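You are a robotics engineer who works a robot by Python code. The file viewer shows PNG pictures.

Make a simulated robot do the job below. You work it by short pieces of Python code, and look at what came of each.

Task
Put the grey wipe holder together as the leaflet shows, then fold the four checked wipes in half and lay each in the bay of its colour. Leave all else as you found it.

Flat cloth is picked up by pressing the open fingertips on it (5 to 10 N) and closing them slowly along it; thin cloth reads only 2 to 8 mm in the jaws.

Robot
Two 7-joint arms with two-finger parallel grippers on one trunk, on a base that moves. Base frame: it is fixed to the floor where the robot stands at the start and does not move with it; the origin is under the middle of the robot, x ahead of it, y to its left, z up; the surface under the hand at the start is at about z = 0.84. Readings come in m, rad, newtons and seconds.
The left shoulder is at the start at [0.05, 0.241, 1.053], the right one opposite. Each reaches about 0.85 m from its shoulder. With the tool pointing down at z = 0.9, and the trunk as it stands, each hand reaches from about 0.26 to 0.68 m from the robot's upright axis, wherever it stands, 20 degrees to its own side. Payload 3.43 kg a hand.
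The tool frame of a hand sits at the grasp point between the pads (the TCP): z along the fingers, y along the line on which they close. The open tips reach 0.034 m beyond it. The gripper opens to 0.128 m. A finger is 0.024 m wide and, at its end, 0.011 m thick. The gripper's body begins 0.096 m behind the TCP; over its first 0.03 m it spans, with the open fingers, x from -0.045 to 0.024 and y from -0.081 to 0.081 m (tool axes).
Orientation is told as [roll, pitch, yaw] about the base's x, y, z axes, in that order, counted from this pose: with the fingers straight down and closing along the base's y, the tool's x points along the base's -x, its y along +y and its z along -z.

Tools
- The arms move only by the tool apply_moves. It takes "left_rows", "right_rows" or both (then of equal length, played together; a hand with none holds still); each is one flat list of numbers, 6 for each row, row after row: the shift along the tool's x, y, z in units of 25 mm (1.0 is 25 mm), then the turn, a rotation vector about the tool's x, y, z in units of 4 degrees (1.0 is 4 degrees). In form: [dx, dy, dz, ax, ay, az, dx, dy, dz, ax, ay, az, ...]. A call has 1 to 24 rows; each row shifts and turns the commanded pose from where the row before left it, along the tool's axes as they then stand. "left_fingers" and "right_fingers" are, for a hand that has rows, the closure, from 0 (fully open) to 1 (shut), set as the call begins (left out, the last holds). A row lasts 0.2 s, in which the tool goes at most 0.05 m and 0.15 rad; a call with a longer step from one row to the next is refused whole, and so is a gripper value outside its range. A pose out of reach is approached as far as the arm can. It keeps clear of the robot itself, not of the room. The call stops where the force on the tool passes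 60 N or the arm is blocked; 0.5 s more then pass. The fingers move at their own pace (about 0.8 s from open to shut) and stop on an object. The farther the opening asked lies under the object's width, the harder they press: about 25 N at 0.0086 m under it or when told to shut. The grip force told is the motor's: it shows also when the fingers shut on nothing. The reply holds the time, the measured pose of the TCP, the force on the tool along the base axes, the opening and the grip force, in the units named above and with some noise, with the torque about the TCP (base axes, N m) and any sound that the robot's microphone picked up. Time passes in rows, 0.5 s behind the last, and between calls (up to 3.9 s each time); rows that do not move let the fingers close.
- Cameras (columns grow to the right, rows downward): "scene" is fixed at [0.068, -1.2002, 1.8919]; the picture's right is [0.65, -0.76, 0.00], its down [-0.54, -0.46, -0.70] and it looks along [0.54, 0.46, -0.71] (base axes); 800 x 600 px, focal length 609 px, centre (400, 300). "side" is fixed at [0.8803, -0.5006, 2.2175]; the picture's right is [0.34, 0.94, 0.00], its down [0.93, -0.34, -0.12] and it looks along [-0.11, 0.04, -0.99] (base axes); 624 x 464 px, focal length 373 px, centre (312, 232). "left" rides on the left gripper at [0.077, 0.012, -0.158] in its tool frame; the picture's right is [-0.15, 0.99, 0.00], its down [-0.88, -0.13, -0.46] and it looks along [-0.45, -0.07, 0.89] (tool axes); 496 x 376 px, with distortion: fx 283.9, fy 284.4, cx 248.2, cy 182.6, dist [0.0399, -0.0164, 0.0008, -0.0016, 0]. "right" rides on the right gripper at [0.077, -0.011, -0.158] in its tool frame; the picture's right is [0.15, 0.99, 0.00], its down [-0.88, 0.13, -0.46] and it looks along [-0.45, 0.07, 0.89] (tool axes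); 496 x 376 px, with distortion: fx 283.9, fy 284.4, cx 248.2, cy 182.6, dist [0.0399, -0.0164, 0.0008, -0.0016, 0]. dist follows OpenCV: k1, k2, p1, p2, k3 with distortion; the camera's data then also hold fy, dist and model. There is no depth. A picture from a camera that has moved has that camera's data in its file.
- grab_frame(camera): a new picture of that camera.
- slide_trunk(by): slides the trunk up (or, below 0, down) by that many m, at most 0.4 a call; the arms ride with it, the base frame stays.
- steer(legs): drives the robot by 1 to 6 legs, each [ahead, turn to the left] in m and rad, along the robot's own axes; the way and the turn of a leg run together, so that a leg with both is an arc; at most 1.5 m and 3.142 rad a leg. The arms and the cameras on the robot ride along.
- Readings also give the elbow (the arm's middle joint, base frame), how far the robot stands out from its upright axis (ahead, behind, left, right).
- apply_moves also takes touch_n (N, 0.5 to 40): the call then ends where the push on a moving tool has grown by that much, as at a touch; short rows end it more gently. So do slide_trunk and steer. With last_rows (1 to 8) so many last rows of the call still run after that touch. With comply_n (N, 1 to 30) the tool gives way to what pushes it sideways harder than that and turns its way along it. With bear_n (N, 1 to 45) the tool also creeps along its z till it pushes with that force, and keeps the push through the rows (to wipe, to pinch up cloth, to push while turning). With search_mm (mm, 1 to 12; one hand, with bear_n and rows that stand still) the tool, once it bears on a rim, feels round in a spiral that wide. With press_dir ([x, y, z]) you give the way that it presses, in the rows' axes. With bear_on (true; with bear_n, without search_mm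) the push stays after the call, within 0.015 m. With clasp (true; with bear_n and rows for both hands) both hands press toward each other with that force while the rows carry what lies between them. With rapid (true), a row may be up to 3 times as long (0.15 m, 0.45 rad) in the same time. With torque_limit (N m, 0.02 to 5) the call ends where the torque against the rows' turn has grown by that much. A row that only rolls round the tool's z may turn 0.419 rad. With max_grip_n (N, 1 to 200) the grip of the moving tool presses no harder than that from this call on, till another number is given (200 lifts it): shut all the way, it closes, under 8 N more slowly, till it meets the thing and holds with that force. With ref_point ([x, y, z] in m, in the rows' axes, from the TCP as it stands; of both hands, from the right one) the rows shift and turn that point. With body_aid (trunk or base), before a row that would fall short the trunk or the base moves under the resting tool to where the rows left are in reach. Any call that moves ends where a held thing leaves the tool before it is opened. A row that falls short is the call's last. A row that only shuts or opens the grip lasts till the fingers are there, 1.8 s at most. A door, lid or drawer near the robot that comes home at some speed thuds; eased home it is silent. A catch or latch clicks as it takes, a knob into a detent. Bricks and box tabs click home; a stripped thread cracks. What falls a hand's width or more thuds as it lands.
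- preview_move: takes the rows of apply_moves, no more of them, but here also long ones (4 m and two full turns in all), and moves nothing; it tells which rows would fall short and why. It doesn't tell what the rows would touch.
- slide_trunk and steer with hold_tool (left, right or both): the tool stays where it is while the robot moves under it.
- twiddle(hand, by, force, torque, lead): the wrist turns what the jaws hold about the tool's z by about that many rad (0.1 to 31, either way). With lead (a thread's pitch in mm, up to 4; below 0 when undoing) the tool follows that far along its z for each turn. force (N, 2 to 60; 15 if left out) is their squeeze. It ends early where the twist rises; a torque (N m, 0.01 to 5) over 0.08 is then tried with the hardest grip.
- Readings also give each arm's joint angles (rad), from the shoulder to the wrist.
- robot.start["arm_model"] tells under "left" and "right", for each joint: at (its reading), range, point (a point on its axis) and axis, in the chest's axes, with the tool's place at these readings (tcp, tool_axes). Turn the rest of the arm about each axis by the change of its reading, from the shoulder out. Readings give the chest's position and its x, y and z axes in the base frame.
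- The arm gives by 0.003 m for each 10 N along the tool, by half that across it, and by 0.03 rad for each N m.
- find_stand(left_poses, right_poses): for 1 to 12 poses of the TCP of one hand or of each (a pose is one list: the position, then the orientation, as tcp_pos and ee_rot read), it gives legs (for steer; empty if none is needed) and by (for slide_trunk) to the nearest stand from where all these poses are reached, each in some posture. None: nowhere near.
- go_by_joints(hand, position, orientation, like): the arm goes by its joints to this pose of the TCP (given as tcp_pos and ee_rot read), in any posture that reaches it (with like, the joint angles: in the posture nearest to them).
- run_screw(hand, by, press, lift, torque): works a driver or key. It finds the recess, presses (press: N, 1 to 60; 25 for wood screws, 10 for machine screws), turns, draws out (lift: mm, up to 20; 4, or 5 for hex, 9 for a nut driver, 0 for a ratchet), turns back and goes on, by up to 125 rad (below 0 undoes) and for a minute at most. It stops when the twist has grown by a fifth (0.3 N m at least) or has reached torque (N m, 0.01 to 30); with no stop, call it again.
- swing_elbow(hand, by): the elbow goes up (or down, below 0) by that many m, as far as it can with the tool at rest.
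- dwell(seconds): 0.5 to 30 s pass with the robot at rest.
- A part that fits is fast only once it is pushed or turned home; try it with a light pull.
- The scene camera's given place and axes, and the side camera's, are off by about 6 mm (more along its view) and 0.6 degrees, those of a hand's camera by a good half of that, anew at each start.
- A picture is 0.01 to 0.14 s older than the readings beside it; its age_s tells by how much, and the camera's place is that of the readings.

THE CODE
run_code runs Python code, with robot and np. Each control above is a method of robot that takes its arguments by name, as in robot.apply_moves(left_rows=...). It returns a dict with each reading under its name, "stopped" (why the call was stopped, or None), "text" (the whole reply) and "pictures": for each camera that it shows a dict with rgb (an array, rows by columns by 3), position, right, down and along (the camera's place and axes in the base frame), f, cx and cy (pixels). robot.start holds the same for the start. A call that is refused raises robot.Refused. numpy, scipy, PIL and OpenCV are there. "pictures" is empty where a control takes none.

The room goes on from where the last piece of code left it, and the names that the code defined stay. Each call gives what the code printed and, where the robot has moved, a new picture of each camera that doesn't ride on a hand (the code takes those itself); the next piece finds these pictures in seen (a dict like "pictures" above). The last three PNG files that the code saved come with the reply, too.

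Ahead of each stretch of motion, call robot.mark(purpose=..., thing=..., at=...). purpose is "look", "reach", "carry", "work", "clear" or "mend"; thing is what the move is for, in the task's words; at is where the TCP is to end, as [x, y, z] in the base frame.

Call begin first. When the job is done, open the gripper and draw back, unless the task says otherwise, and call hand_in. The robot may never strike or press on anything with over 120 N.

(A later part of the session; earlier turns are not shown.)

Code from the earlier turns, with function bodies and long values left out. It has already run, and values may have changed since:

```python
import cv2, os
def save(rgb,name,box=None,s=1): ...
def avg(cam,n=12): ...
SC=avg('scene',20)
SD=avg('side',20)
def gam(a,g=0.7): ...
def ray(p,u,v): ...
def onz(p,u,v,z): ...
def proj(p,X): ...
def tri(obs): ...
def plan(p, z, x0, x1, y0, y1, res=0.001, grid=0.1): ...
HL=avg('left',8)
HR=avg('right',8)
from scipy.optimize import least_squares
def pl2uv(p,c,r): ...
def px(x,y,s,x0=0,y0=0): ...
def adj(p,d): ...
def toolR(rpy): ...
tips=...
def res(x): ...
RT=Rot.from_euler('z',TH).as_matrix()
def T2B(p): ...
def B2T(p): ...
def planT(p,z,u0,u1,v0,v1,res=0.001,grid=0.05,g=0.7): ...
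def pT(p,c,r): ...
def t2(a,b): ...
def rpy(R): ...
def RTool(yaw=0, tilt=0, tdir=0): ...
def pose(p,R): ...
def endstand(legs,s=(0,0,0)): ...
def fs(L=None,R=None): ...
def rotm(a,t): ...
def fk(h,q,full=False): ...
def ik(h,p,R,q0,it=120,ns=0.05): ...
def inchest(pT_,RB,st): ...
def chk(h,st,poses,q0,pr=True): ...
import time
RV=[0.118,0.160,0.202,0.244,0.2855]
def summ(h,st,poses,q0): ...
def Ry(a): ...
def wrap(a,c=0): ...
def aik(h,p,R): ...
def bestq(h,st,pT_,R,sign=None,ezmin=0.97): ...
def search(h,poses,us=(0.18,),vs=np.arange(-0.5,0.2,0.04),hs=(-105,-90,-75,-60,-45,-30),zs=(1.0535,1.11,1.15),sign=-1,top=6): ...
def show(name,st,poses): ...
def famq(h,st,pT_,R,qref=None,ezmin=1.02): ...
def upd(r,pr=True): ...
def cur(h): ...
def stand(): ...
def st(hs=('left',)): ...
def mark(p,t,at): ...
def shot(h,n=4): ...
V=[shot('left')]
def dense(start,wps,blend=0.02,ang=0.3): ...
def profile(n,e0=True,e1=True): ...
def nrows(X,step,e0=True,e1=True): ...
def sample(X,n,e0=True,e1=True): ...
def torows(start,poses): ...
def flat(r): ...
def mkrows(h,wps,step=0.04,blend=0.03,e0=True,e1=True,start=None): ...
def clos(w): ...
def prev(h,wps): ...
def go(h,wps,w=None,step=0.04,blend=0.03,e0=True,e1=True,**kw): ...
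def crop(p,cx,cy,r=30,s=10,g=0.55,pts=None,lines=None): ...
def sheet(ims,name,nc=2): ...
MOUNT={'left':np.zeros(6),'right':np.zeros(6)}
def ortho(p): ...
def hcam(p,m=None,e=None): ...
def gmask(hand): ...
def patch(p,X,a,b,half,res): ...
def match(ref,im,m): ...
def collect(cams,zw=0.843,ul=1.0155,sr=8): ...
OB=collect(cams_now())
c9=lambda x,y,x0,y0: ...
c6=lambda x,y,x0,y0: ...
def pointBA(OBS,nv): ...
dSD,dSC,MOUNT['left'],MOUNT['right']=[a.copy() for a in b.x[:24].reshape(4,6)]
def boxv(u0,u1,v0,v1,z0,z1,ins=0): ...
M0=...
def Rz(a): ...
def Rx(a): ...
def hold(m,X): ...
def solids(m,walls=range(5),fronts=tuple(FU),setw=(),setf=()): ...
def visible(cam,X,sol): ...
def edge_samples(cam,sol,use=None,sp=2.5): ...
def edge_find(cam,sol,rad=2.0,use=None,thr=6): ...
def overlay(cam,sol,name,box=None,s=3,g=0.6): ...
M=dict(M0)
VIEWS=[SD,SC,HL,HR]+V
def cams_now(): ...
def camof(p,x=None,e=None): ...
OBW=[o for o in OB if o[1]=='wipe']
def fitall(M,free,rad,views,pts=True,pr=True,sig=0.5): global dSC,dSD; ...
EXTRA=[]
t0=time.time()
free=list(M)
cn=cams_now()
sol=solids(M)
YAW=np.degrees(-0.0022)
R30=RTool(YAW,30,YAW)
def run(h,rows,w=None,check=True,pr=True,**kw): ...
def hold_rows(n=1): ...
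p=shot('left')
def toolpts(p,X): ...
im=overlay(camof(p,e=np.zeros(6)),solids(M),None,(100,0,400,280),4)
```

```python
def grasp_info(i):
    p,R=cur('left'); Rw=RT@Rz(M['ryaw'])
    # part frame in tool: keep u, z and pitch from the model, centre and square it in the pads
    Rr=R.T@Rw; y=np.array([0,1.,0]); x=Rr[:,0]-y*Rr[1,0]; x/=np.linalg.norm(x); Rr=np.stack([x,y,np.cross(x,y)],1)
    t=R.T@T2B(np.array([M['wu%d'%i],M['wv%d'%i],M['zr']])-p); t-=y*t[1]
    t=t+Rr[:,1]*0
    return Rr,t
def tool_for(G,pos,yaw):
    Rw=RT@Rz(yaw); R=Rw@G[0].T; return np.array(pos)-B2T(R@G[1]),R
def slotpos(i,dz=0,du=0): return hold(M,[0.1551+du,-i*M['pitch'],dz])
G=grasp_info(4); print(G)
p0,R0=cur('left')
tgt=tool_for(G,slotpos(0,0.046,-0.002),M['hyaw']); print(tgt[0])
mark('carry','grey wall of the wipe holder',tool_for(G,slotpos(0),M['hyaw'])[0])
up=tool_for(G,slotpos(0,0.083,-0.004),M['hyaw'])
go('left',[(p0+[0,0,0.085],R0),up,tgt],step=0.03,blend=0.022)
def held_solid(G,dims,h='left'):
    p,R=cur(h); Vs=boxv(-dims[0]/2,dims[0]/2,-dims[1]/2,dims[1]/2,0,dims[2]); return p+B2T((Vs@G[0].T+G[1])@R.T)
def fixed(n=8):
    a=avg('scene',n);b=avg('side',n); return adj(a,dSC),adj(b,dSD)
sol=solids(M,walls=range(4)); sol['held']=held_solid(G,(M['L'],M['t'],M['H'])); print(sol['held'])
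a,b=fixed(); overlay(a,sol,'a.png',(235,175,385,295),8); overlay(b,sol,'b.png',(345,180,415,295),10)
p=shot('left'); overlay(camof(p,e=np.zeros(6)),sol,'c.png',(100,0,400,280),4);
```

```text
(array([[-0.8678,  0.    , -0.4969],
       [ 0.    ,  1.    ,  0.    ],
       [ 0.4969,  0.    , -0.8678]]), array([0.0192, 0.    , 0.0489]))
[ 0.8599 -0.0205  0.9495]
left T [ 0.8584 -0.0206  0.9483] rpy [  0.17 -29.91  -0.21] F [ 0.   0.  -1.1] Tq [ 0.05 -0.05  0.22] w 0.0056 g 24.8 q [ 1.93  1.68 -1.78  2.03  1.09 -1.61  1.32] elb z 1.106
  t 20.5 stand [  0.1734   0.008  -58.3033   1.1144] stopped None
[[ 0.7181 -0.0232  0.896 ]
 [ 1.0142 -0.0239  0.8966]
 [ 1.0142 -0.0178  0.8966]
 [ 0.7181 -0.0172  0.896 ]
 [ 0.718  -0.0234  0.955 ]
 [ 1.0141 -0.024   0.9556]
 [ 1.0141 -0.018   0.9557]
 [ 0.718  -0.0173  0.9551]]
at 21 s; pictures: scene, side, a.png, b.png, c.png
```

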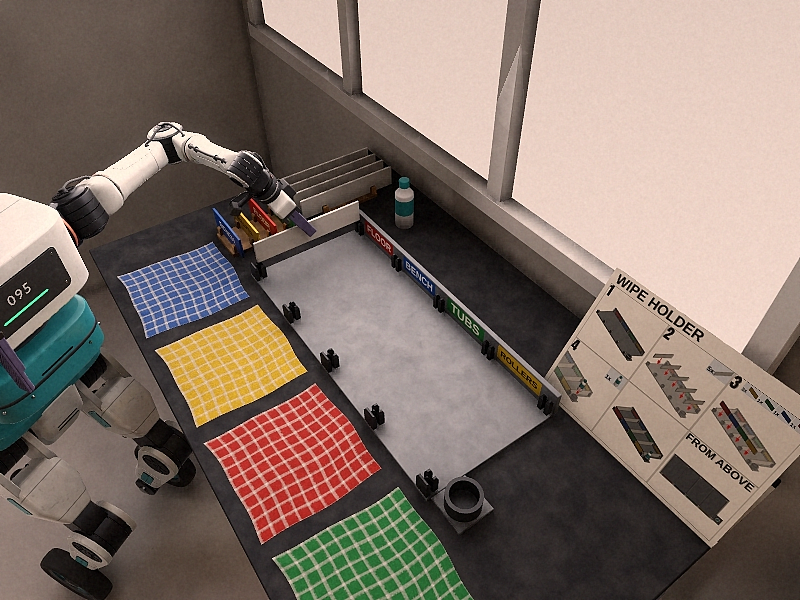

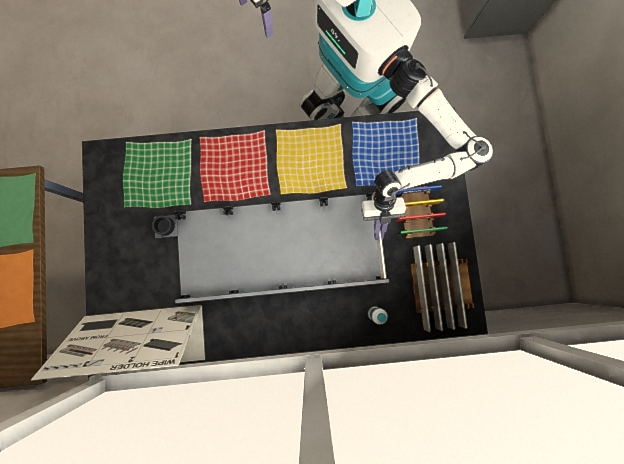

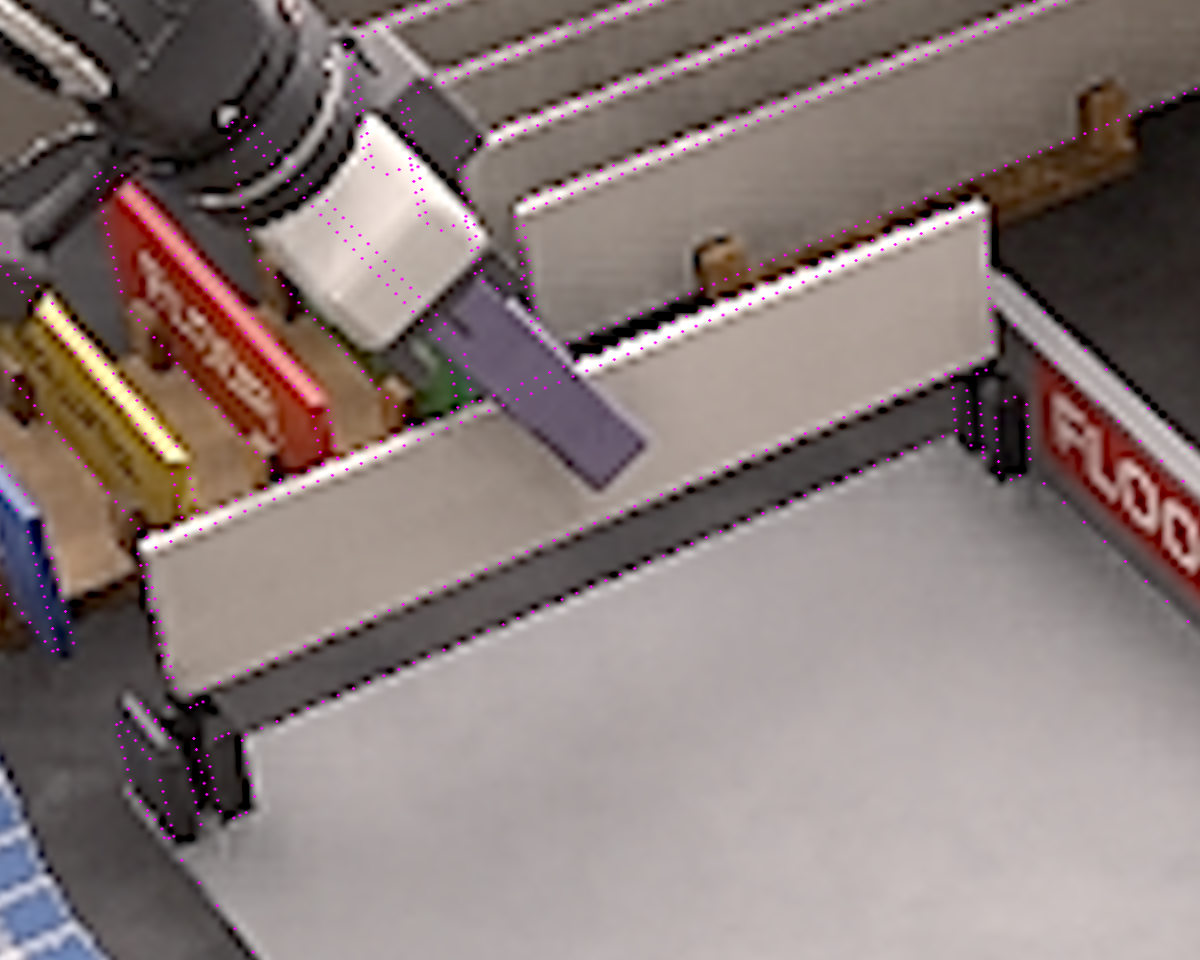

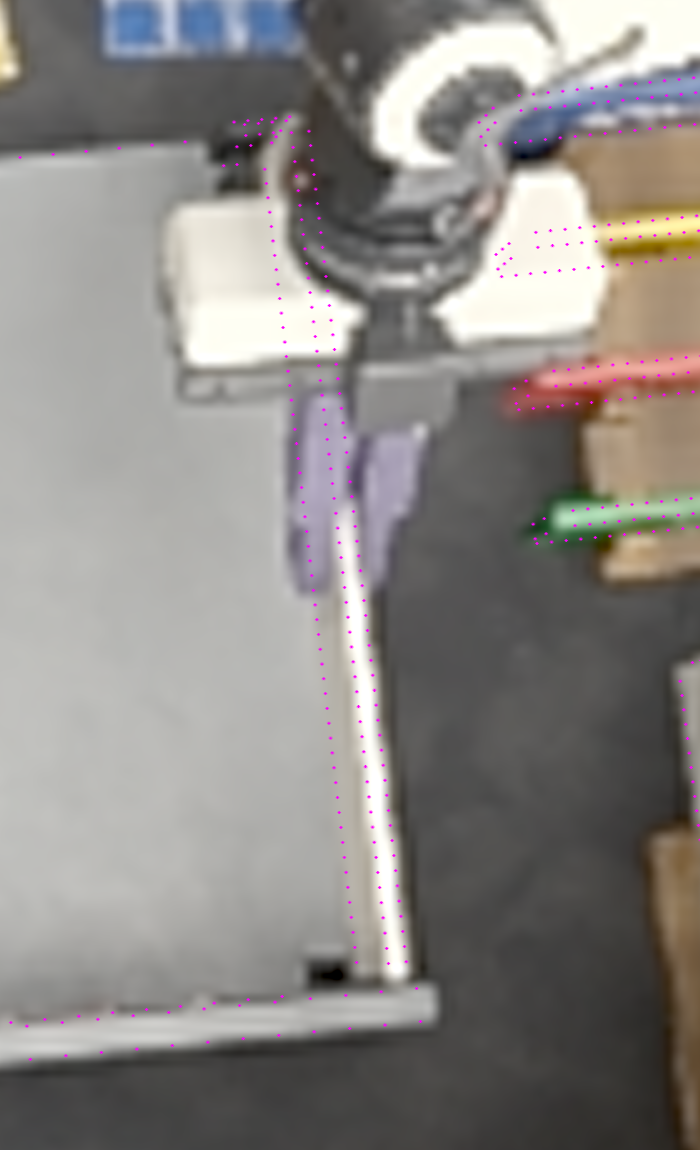

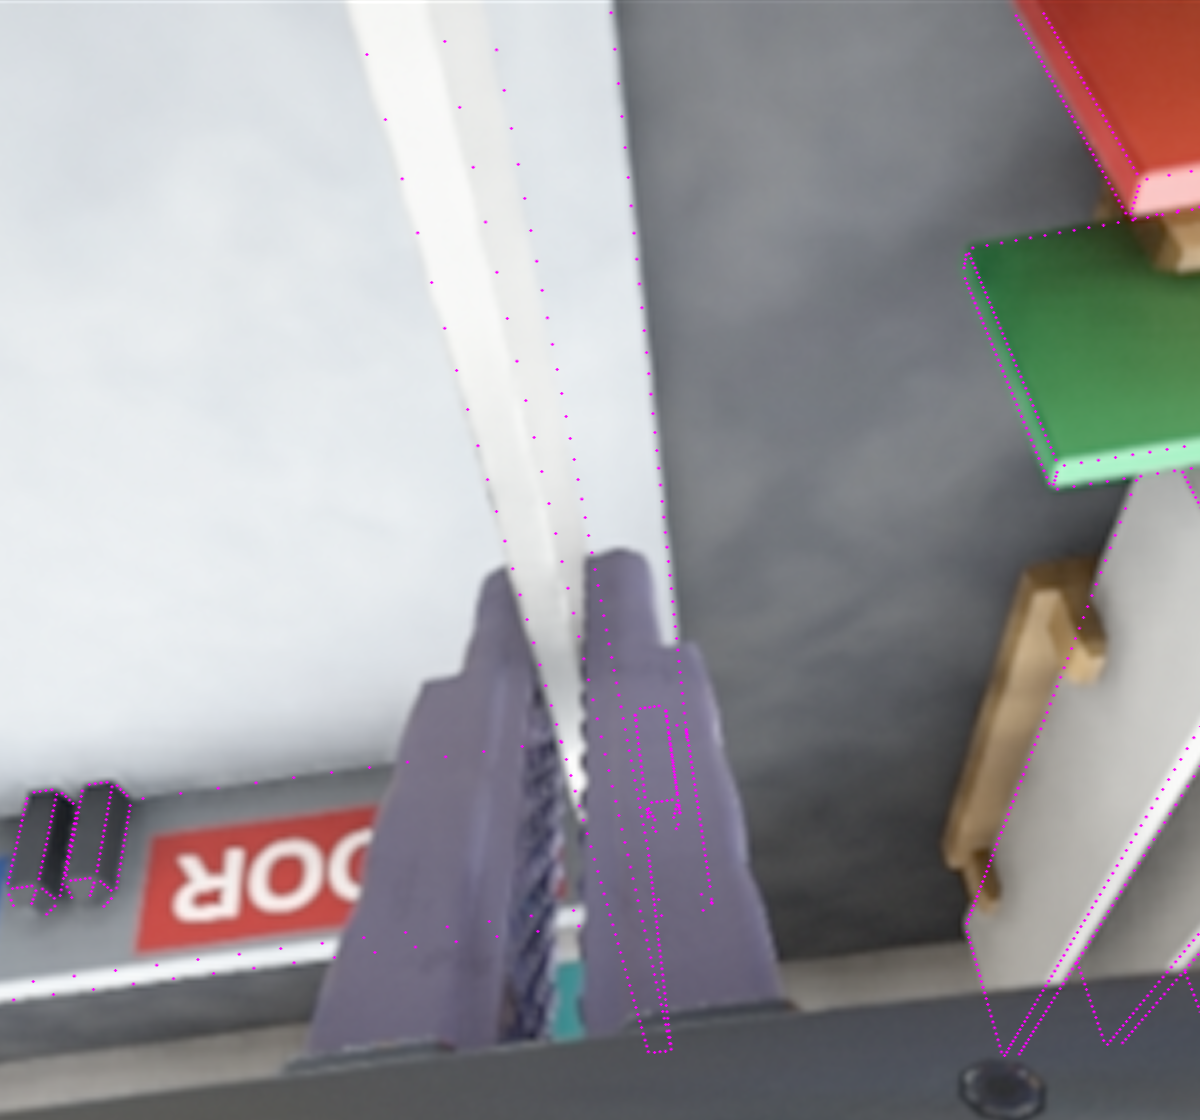

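```python
DV=np.array([0,0.0006,0])
a_=tool_for(G,slotpos(0,0.036,-0.0003)+DV,M['hyaw']); b_=tool_for(G,slotpos(0,-0.004,-0.0003)+DV,M['hyaw'])
go('left',[a_,b_],step=0.005,blend=0,touch_n=8)
print(held_solid(G,(M['L'],M['t'],M['H']))[:4])
```

```text
>> ["stopped in row 12 (left hand): the force on the tool changed by as much as was asked; the commanded pose now lies on the row's line, as far along as the tool got"]
left T [ 0.8612 -0.0196  0.9036] rpy [  0.17 -29.91  -0.21] F [0.7 1.  1.5] Tq [-0.07  0.07  0.12] w 0.0056 g 25.2 q [ 1.84  1.69 -1.84  2.03  1.03 -1.48  1.37] elb z 1.104
  t 23.6 stand [  0.1733   0.0079 -58.3049   1.1144] stopped stopped in row 12 (left hand): the force on the tool changed by as much as was asked; the commanded pose now lies on the row's line, as far along as the tool got
[[ 0.7209 -0.0222  0.8513]
 [ 1.017  -0.0228  0.8519]
 [ 1.017  -0.0168  0.8519]
 [ 0.7209 -0.0161  0.8513]]
at 24 s; pictures: scene, side
```

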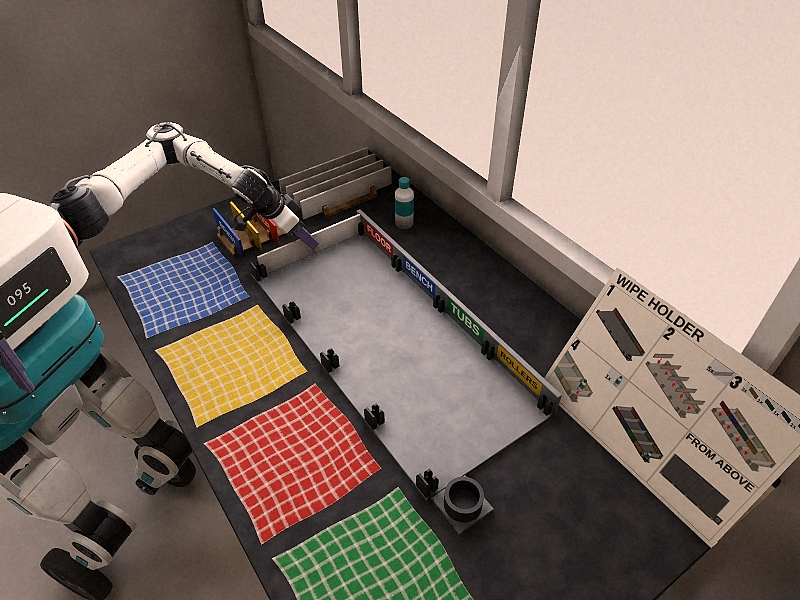

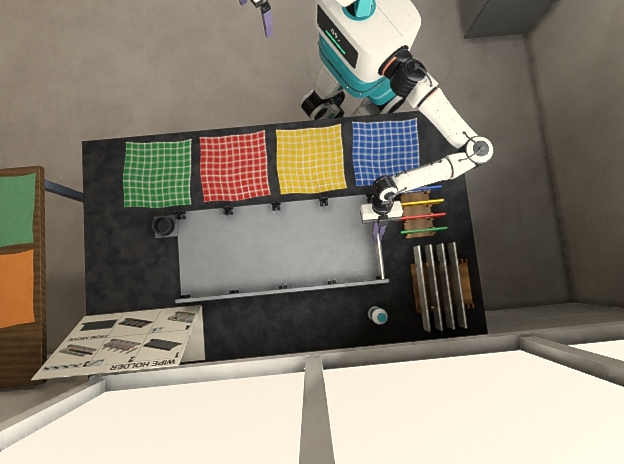

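```python
p1,R1=cur('left')
mark('work','grey wall of the wipe holder',p1)
go('left',[(p1+[0,0,-0.008],R1)],step=0.002,blend=0,touch_n=20)
go('left',[(p1+[0,0,0.004],R1)],step=0.002,blend=0,touch_n=30)
sol=solids(M,walls=range(4)); sol['held']=held_solid(G,(M['L'],M['t'],M['H'])); print(sol['held'][:4])
a,b=fixed(); overlay(a,sol,'a.png',(235,175,385,295),8);
```

```text
left T [ 0.8612 -0.0197  0.9036] rpy [  0.17 -29.91  -0.21] F [ 1.9  4.1 16.3] Tq [0.08 0.55 0.08] w 0.0056 g 24.9 q [ 1.84  1.69 -1.84  2.02  1.03 -1.47  1.37] elb z 1.105
  t 25.1 stand [  0.1719   0.0083 -58.2923   1.1146] stopped None
left T [ 0.8612 -0.0198  0.9036] rpy [  0.17 -29.91  -0.21] F [ 1.2  3.1 10.2] Tq [0.03 0.25 0.15] w 0.0056 g 25.0 q [ 1.83  1.69 -1.84  2.02  1.03 -1.48  1.37] elb z 1.105
  t 26.1 stand [  0.1725   0.0082 -58.3033   1.1144] stopped None
[[ 0.7209 -0.0224  0.8513]
 [ 1.017  -0.0231  0.8519]
 [ 1.017  -0.017   0.8519]
 [ 0.7209 -0.0163  0.8513]]
at 26 s; pictures: scene, side, a.png
```

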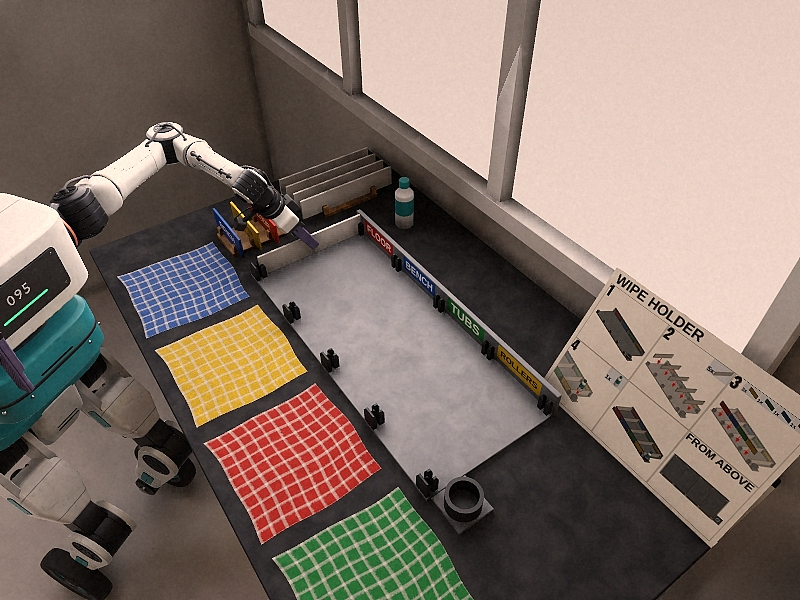

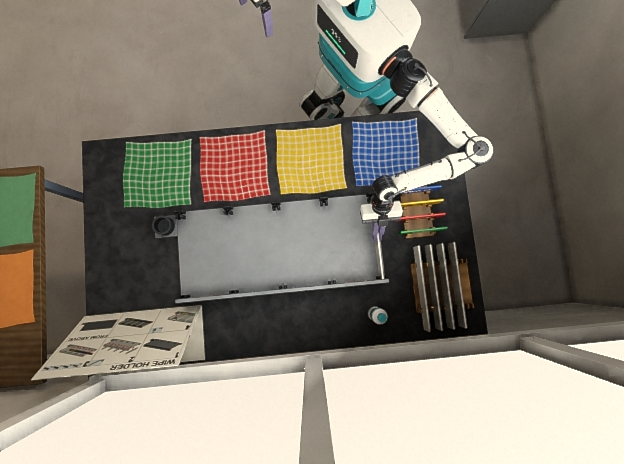

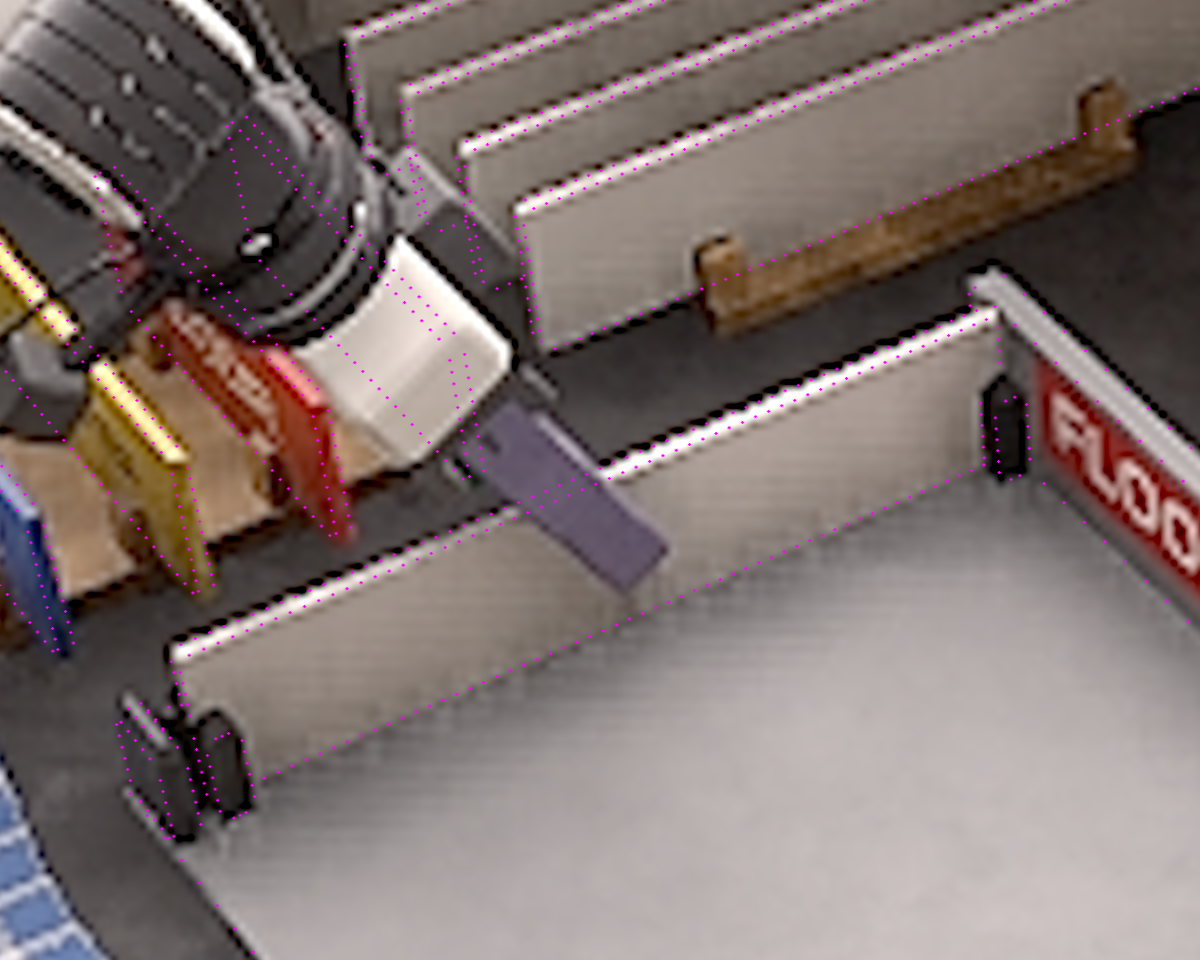

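```python
p1,R1=cur('left')
go('left',[(p1+[0,0,0.008],R1)],step=0.003,blend=0,touch_n=20)
```

```text
left T [ 0.8613 -0.0197  0.9068] rpy [  0.17 -29.91  -0.21] F [ 0.4  0.3 -1. ] Tq [0.05 0.02 0.11] w 0.0056 g 25.2 q [ 1.84  1.69 -1.82  2.03  1.04 -1.48  1.37] elb z 1.105
  t 27.6 stand [  0.1734   0.008  -58.3033   1.1144] stopped None
at 28 s; pictures: scene, side
```

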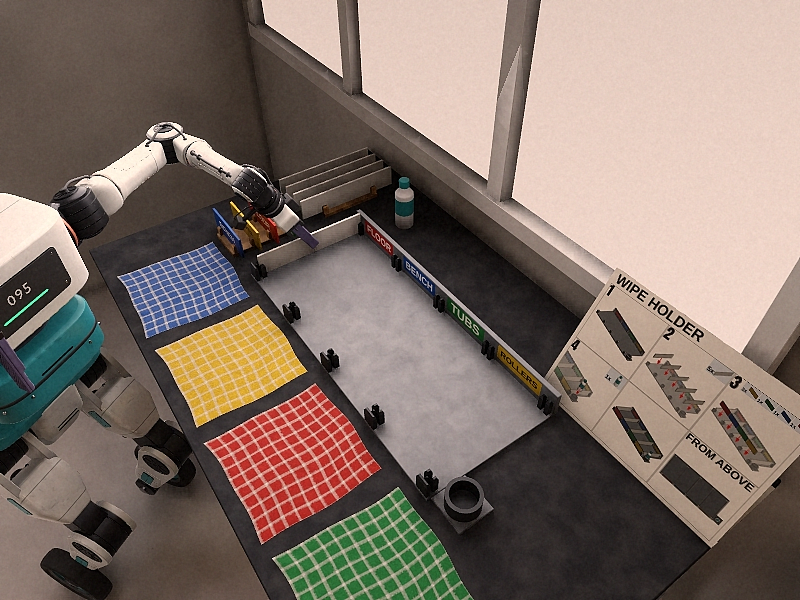

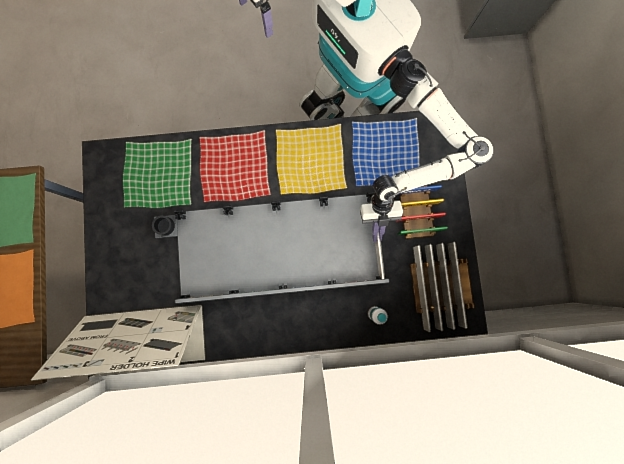

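```python
p1,R1=cur('left')
go('left',[(p1+[0,0,-0.0042],R1)],step=0.003,blend=0)
def release(w=0.026,h='left'): return run(h,hold_rows(1),w=w,check=False,pr=False)
def fetch_wall(i,via=None):
    p1,R1=cur('left'); g=np.array([M['wu%d'%i]-0.0075,M['wv%d'%i]+0.0007,0.908])
    mark('reach','grey wall of the wipe holder',g)
    wps=([(p1+[0,0,0.07],R1)] if p1[2]<0.95 else [])+(via or [])+[(g+[-0.01,0,0.07],R30),(g+[0,0,0.04],R30)]
    rows=mkrows('left',wps,step=0.04,blend=0.02); run('left',rows,w=0.026)
    return g
def take(g,R):
    go('left',[(g,R)],step=0.02,pr=False); run('left',hold_rows(1),w=0.0,check=False)
mark('clear','grey wall of the wipe holder',p1+[0,0,0.06]); release()
g=fetch_wall(3)
p=shot('left'); overlay(camof(p,e=np.zeros(6)),solids(M,walls=range(4)),'a.png',(100,0,400,280),3);
```

```text
left T [ 0.8617 -0.0197  0.9036] rpy [  0.17 -29.91  -0.21] F [-1.1  0.2  0.2] Tq [ 0.06 -0.45  0.21] w 0.0056 g 25.1 q [ 1.83  1.69 -1.83  2.02  1.03 -1.48  1.37] elb z 1.105
  t 28.3 stand [  0.1732   0.008  -58.2978   1.1145] stopped None
left T [1.0552 0.2424 0.9475] rpy [  0.11 -29.91  -0.33] F [ 0.   1.5 -0.3] Tq [-0.21 -0.02 -0.02] w 0.0255 g 0.0 q [ 1.98  1.78 -1.67  1.    1.23 -1.26  0.22] elb z 1.096
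  t 32.2 stand [  0.1733   0.0079 -58.2978   1.1152] stopped None
at 32 s; pictures: scene, side, a.png
```

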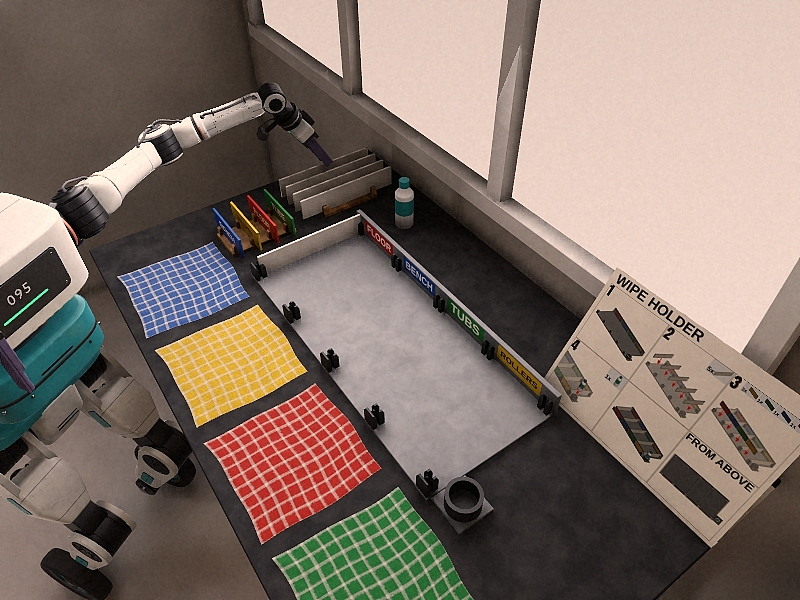

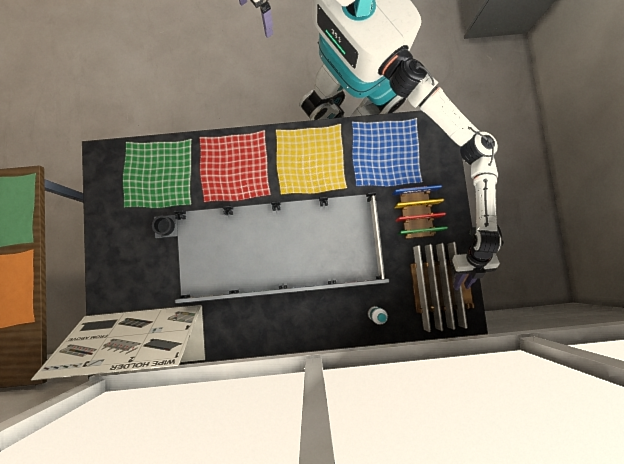

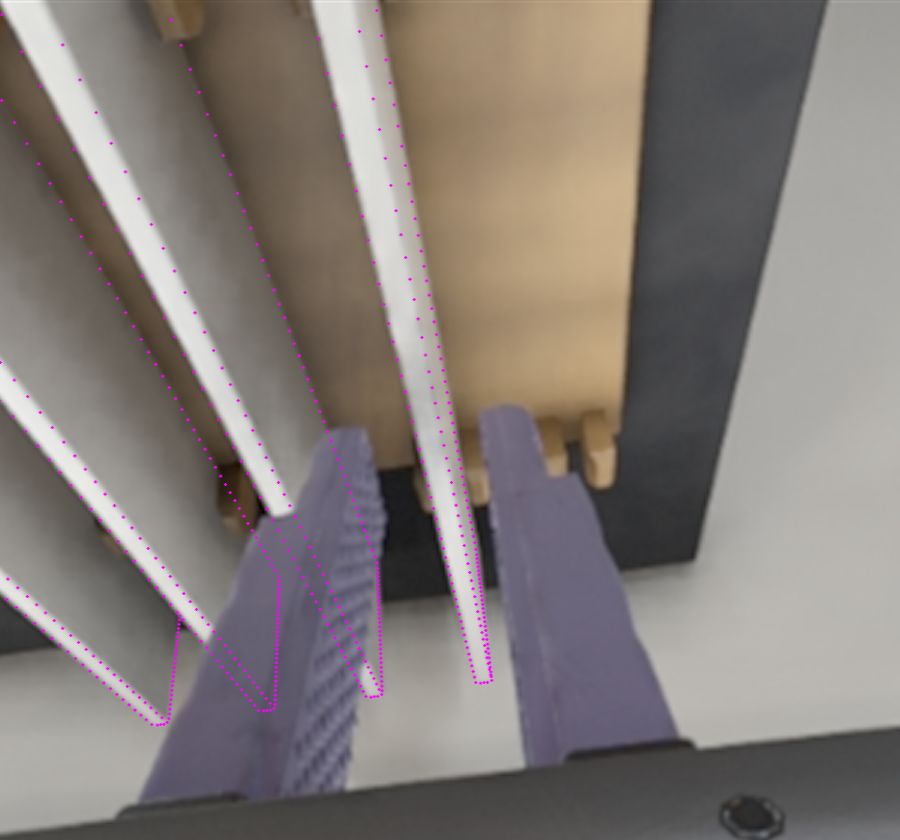

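```python
def carry_wall(k,lift=True):
    p0,R0=cur('left')
    tgt=tool_for(G,slotpos(k,0.047,-0.0015)+DV,M['hyaw']); up=tool_for(G,slotpos(k,0.084,-0.003)+DV,M['hyaw'])
    mark('carry','grey wall of the wipe holder',tool_for(G,slotpos(k),M['hyaw'])[0])
    wps=([(p0+[0,0,0.085],R0),(np.array([0.895,0.0,0.99]),up[1])] if lift else [])+[up,tgt]
    go('left',wps,step=0.035,blend=0.022)
    print(held_solid(G,(M['L'],M['t'],M['H']))[:4], 'slot',slotpos(k))
def insert_wall(k):
    a_=tool_for(G,slotpos(k,0.036,-0.0002)+DV,M['hyaw']); b_=tool_for(G,slotpos(k,-0.004,0)+DV,M['hyaw'])
    go('left',[a_,b_],step=0.005,blend=0,touch_n=8)
    hs=held_solid(G,(M['L'],M['t'],M['H']))[:4]; print(hs); return hs[:,2].mean()-M['zb']
def view_slot(k,walls,setw):
    sol=solids(M,walls=walls,setw=setw); sol['held']=held_solid(G,(M['L'],M['t'],M['H']))
    a,b=fixed(); c=proj(a,T2B(slotpos(k,0.05))).round().astype(int); overlay(a,sol,'a.png',(c[0]-95,c[1]-70,c[0]+95,c[1]+70),6)
    p=shot('left'); overlay(camof(p,e=np.zeros(6)),sol,'c.png',(0,0,496,280),2.5); return p
take(g,R30); G=grasp_info(3); carry_wall(1); p=view_slot(1,range(3),[0])
```

```text
left T [1.0553 0.2432 0.9073] rpy [ -0.69 -30.02   0.19] F [-0.9  0.8  1.3] Tq [-0.01  0.09  0.11] w 0.0056 g 24.5 q [ 1.94  1.8  -1.79  1.    1.31 -1.13  0.24] elb z 1.092
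  t 33.8 stand [  0.1734   0.008  -58.2978   1.1151] stopped None
left T [ 0.8613 -0.1964  0.9484] rpy [  0.23 -30.08  -0.16] F [1.6 2.8 0.9] Tq [-0.44  0.28 -0.08] w 0.0056 g 25.0 q [ 1.78  1.11 -1.73  1.64  1.14 -1.58  1.53] elb z 1.144
  t 38.3 stand [  0.1735   0.008  -58.3033   1.1141] stopped None
[[ 0.7205 -0.1991  0.8965]
 [ 1.0166 -0.1993  0.8968]
 [ 1.0166 -0.1933  0.8969]
 [ 0.7205 -0.1931  0.8966]] slot [ 0.8692 -0.1963  0.8515]
at 38 s; pictures: scene, side, a.png, c.png
```

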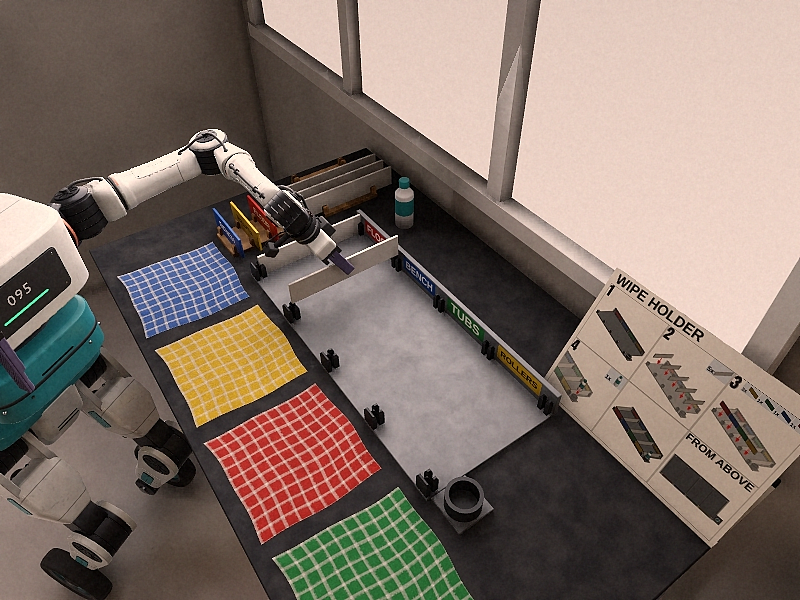

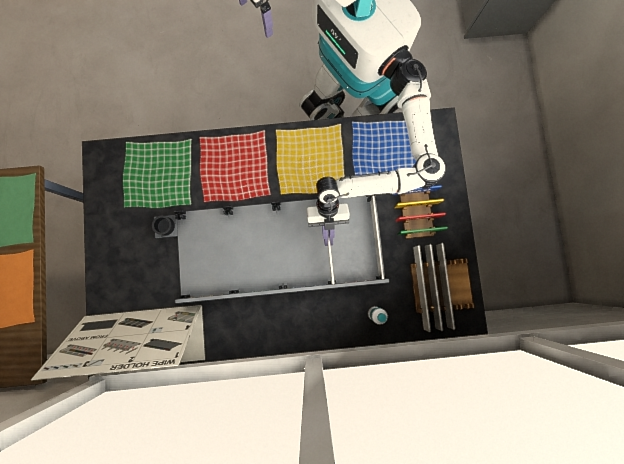

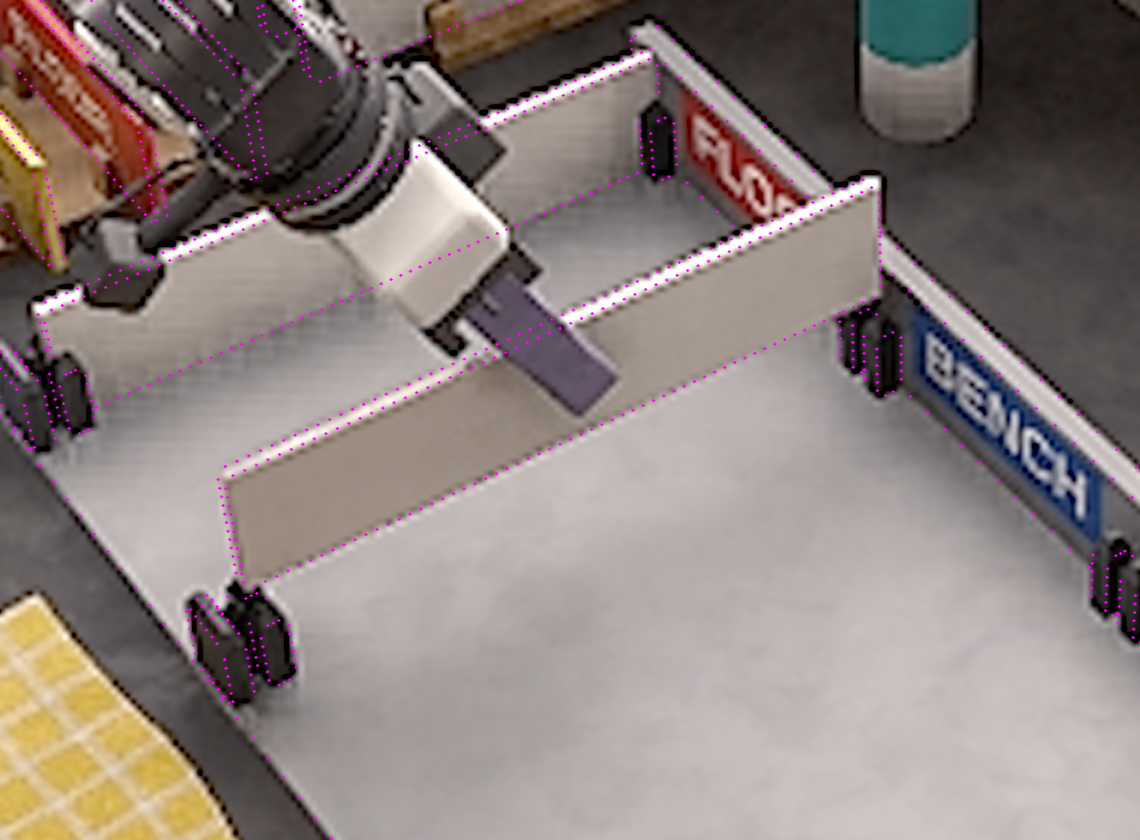

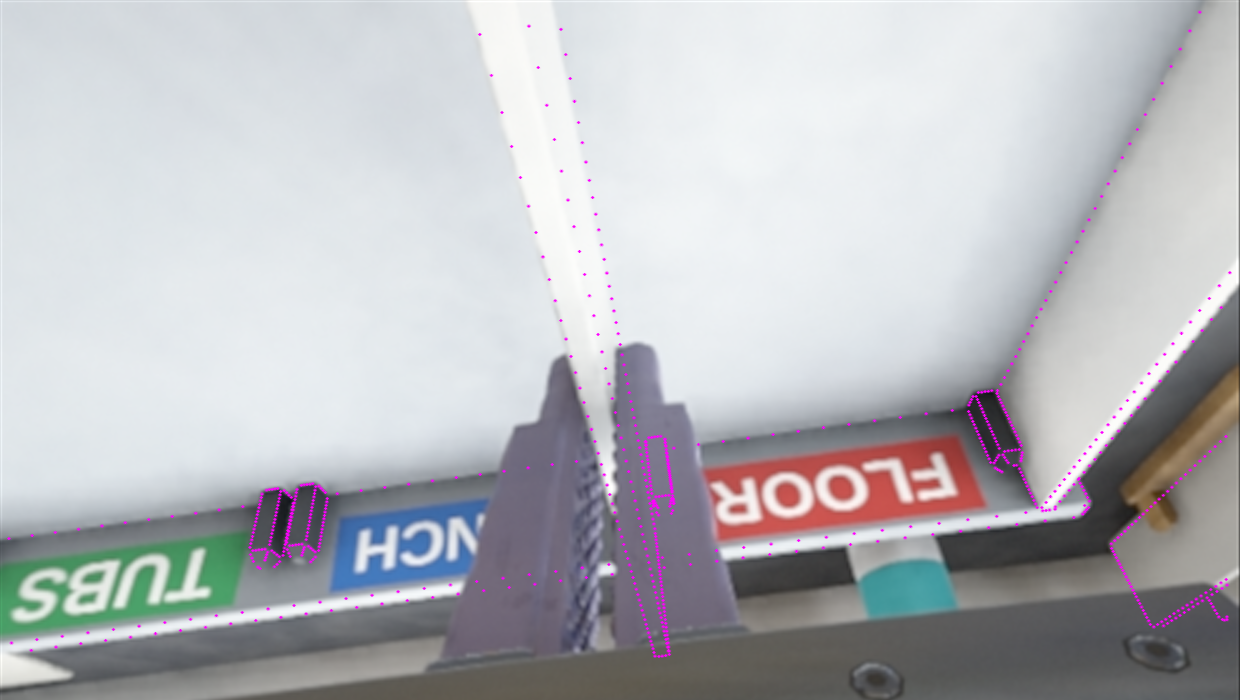

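```python
def leave(thing):
    p1,_=cur('left'); mark('clear',thing,p1+[0,0,0.06]); release()
d=insert_wall(1)
if abs(d)<0.002:
    leave('grey wall of the wipe holder')
    g=fetch_wall(2); take(g,R30); G=grasp_info(2); carry_wall(2); p=view_slot(2,range(2),[0,1])
```

```text
left T [ 0.8619 -0.196   0.9034] rpy [  0.11 -30.08  -0.04] F [1.  2.8 9.1] Tq [-0.09  0.5   0.03] w 0.0056 g 25.4 q [ 1.69  1.11 -1.75  1.64  1.09 -1.49  1.58] elb z 1.129
  t 40.9 stand [  0.1727   0.0083 -58.2923   1.1143] stopped None
[[ 0.7211 -0.199   0.8515]
 [ 1.0172 -0.1989  0.8518]
 [ 1.0172 -0.1928  0.8518]
 [ 0.7211 -0.1929  0.8516]]
left T [1.0564 0.2005 0.9443] rpy [ -0.11 -29.91  -0.21] F [-1.2  0.5  0.2] Tq [-0.   -0.15  0.09] w 0.0255 g 0.0 q [ 1.88  1.74 -1.66  1.06  1.25 -1.24  0.34] elb z 1.103
  t 46.2 stand [  0.1733   0.0079 -58.2978   1.1148] stopped None
left T [1.0547 0.2012 0.9075] rpy [ -0.11 -29.91  -0.16] F [-0.1  0.8 -0.8] Tq [-0.19 -0.25  0.1 ] w 0.0056 g 25.2 q [ 1.83  1.76 -1.75  1.08  1.31 -1.12  0.38] elb z 1.102
  t 47.7 stand [  0.1734   0.008  -58.3033   1.1148] stopped None
left T [ 0.8608 -0.3709  0.9488] rpy [  0.   -30.02  -0.16] F [ 1.2  2.2 -1.9] Tq [-0.34 -0.02 -0.08] w 0.0056 g 24.6 q [ 1.68  0.48 -1.68  0.83  1.17 -1.48  1.37] elb z 1.144
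  t 53.0 stand [  0.1735   0.0079 -58.3033   1.1138] stopped None
[[ 0.7206 -0.3736  0.8966]
 [ 1.0167 -0.3744  0.8972]
 [ 1.0167 -0.3683  0.8972]
 [ 0.7206 -0.3675  0.8966]] slot [ 0.8688 -0.3721  0.8515]
at 53 s; pictures: scene, side, a.png, c.png
```

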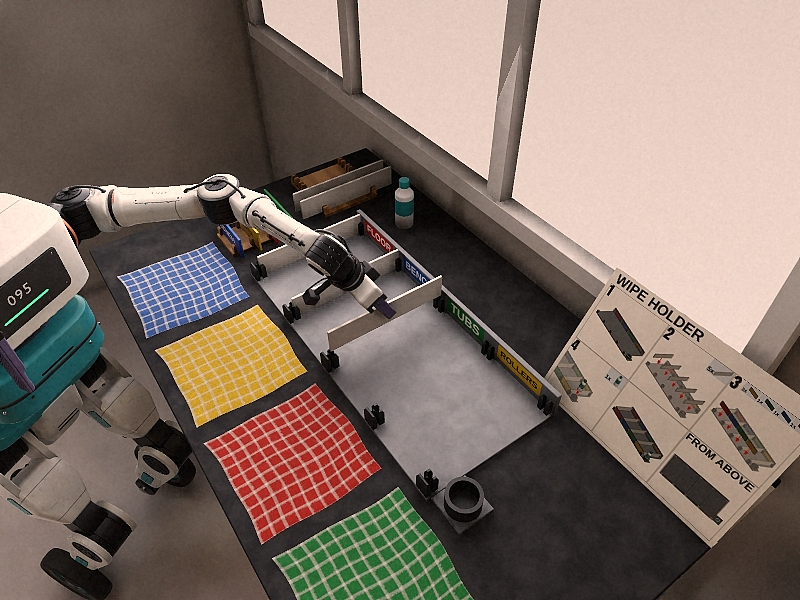

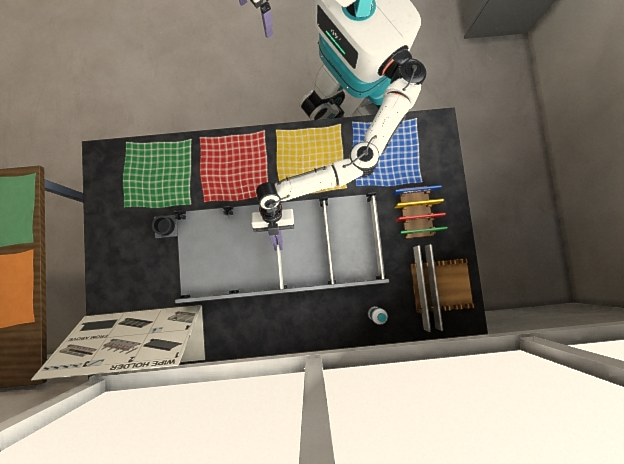

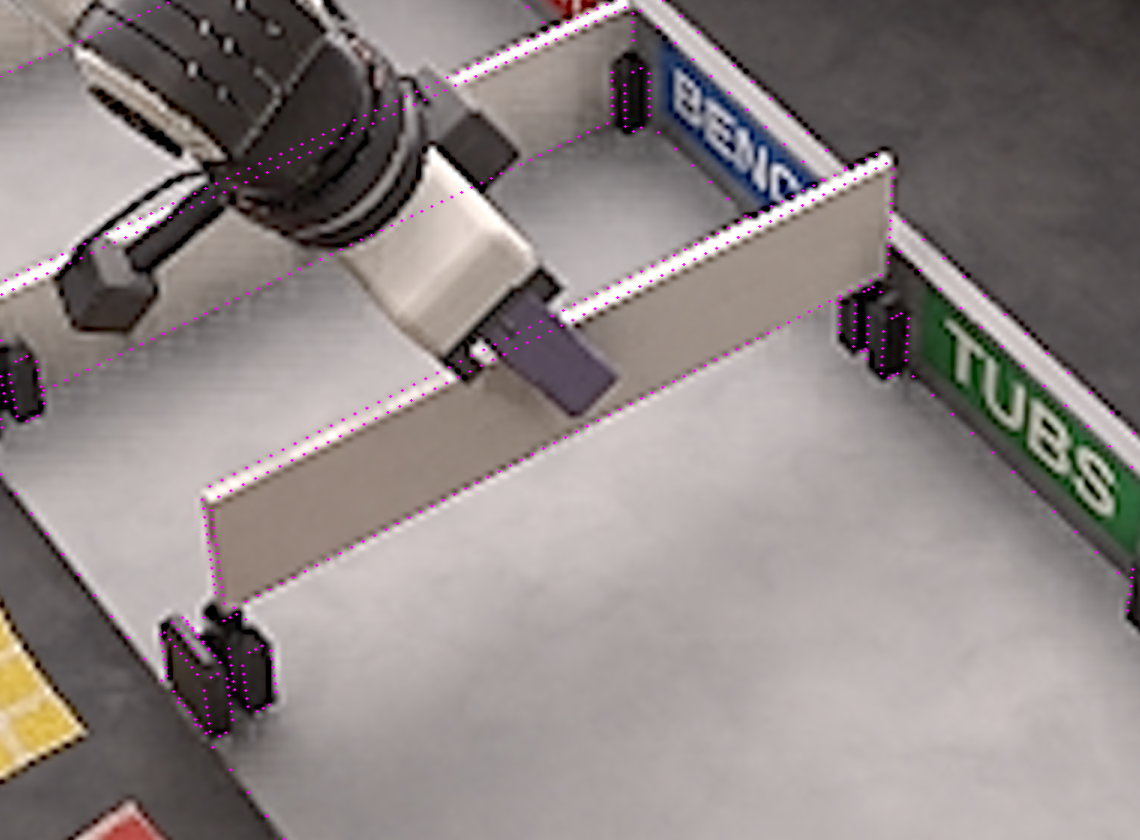

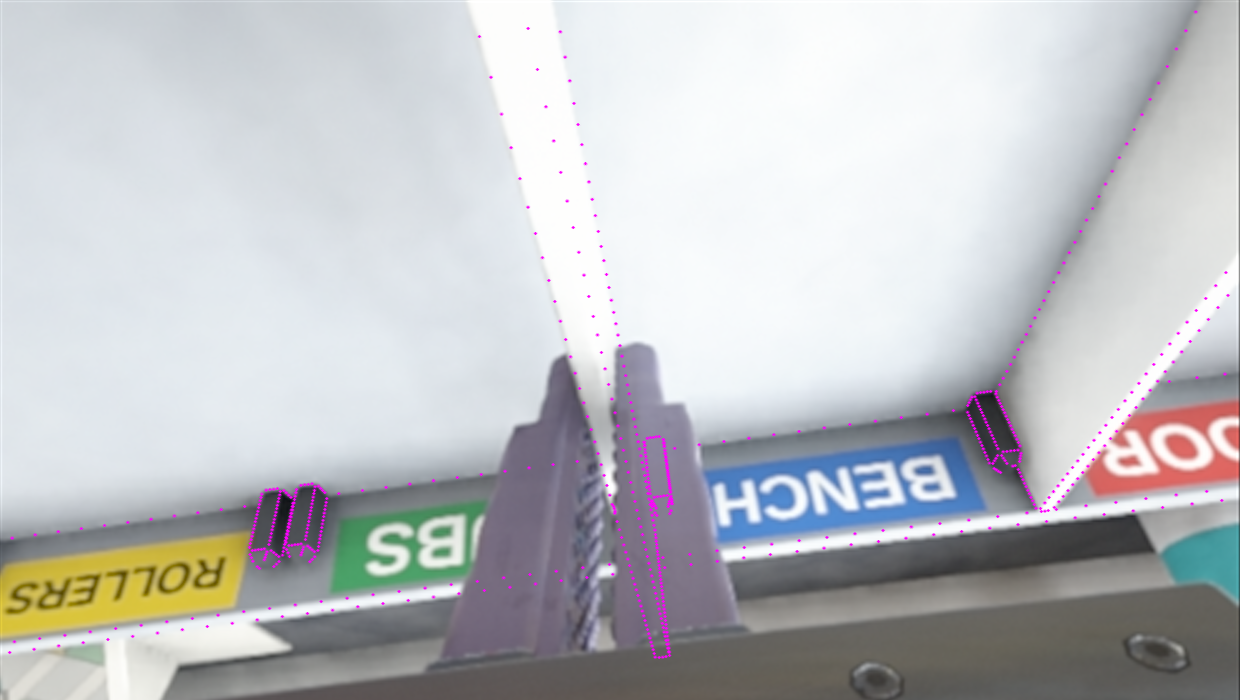

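```python
def insert_wall(k):
    a_=tool_for(G,slotpos(k,0.036,-0.0002)+DV,M['hyaw']); b_=tool_for(G,slotpos(k,-0.002,0)+DV,M['hyaw'])
    go('left',[a_,b_],step=0.005,blend=0,touch_n=8)
    hs=held_solid(G,(M['L'],M['t'],M['H']))[:4]; print(hs); return hs[:,2].mean()-M['zb']
d=insert_wall(2)
if abs(d)<0.002:
    leave('grey wall of the wipe holder')
    g=fetch_wall(1,via=[(np.array([0.92,-0.05,0.985]),R30)]); take(g,R30); G=grasp_info(1)
    p0,R0=cur('left'); mark('carry','grey wall of the wipe holder',tool_for(G,slotpos(3),M['hyaw'])[0])
    go('left',[(p0+[0,0,0.09],R0),(np.array([0.89,0.0,1.0]),RTool(12,30,12))],step=0.035,blend=0.022)
```

```text
left T [ 0.8606 -0.371   0.9035] rpy [ -0.11 -29.91  -0.1 ] F [1.8 0.2 2.5] Tq [0.16 0.14 0.24] w 0.0056 g 24.9 q [ 1.6   0.49 -1.68  0.84  1.14 -1.42  1.42] elb z 1.121
  t 55.6 stand [  0.1731   0.0081 -58.2978   1.1139] stopped None
[[ 0.7203 -0.3737  0.8516]
 [ 1.0164 -0.3745  0.8516]
 [ 1.0164 -0.3684  0.8516]
 [ 0.7203 -0.3676  0.8516]]
left T [1.0554 0.1601 0.9499] rpy [  0.23 -30.02  -0.44] F [1.  2.2 2. ] Tq [-0.39  0.25 -0.1 ] w 0.0255 g 0.1 q [ 1.87  1.69 -1.66  1.12  1.23 -1.26  0.45] elb z 1.108
  t 60.6 stand [  0.1734   0.008  -58.2978   1.1142] stopped None
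left T [1.0544 0.1585 0.9082] rpy [  0.23 -30.08   0.19] F [1.7 1.3 0.2] Tq [-0.04  0.14  0.  ] w 0.0056 g 25.2 q [ 1.79  1.7  -1.75  1.14  1.28 -1.13  0.52] elb z 1.106
  t 62.6 stand [  0.1732   0.008  -58.2978   1.1142] stopped None
left T [0.8898 0.0011 1.0009] rpy [ -0.11 -29.62  11.65] F [-0.1  0.6 -0.8] Tq [-0.07  0.02  0.05] w 0.0056 g 24.5 q [ 1.84  1.6  -1.53  1.85  1.12 -1.78  1.35] elb z 1.117
  t 65.3 stand [  0.1734   0.008  -58.2978   1.1135] stopped None
at 65 s; pictures: scene, side
```

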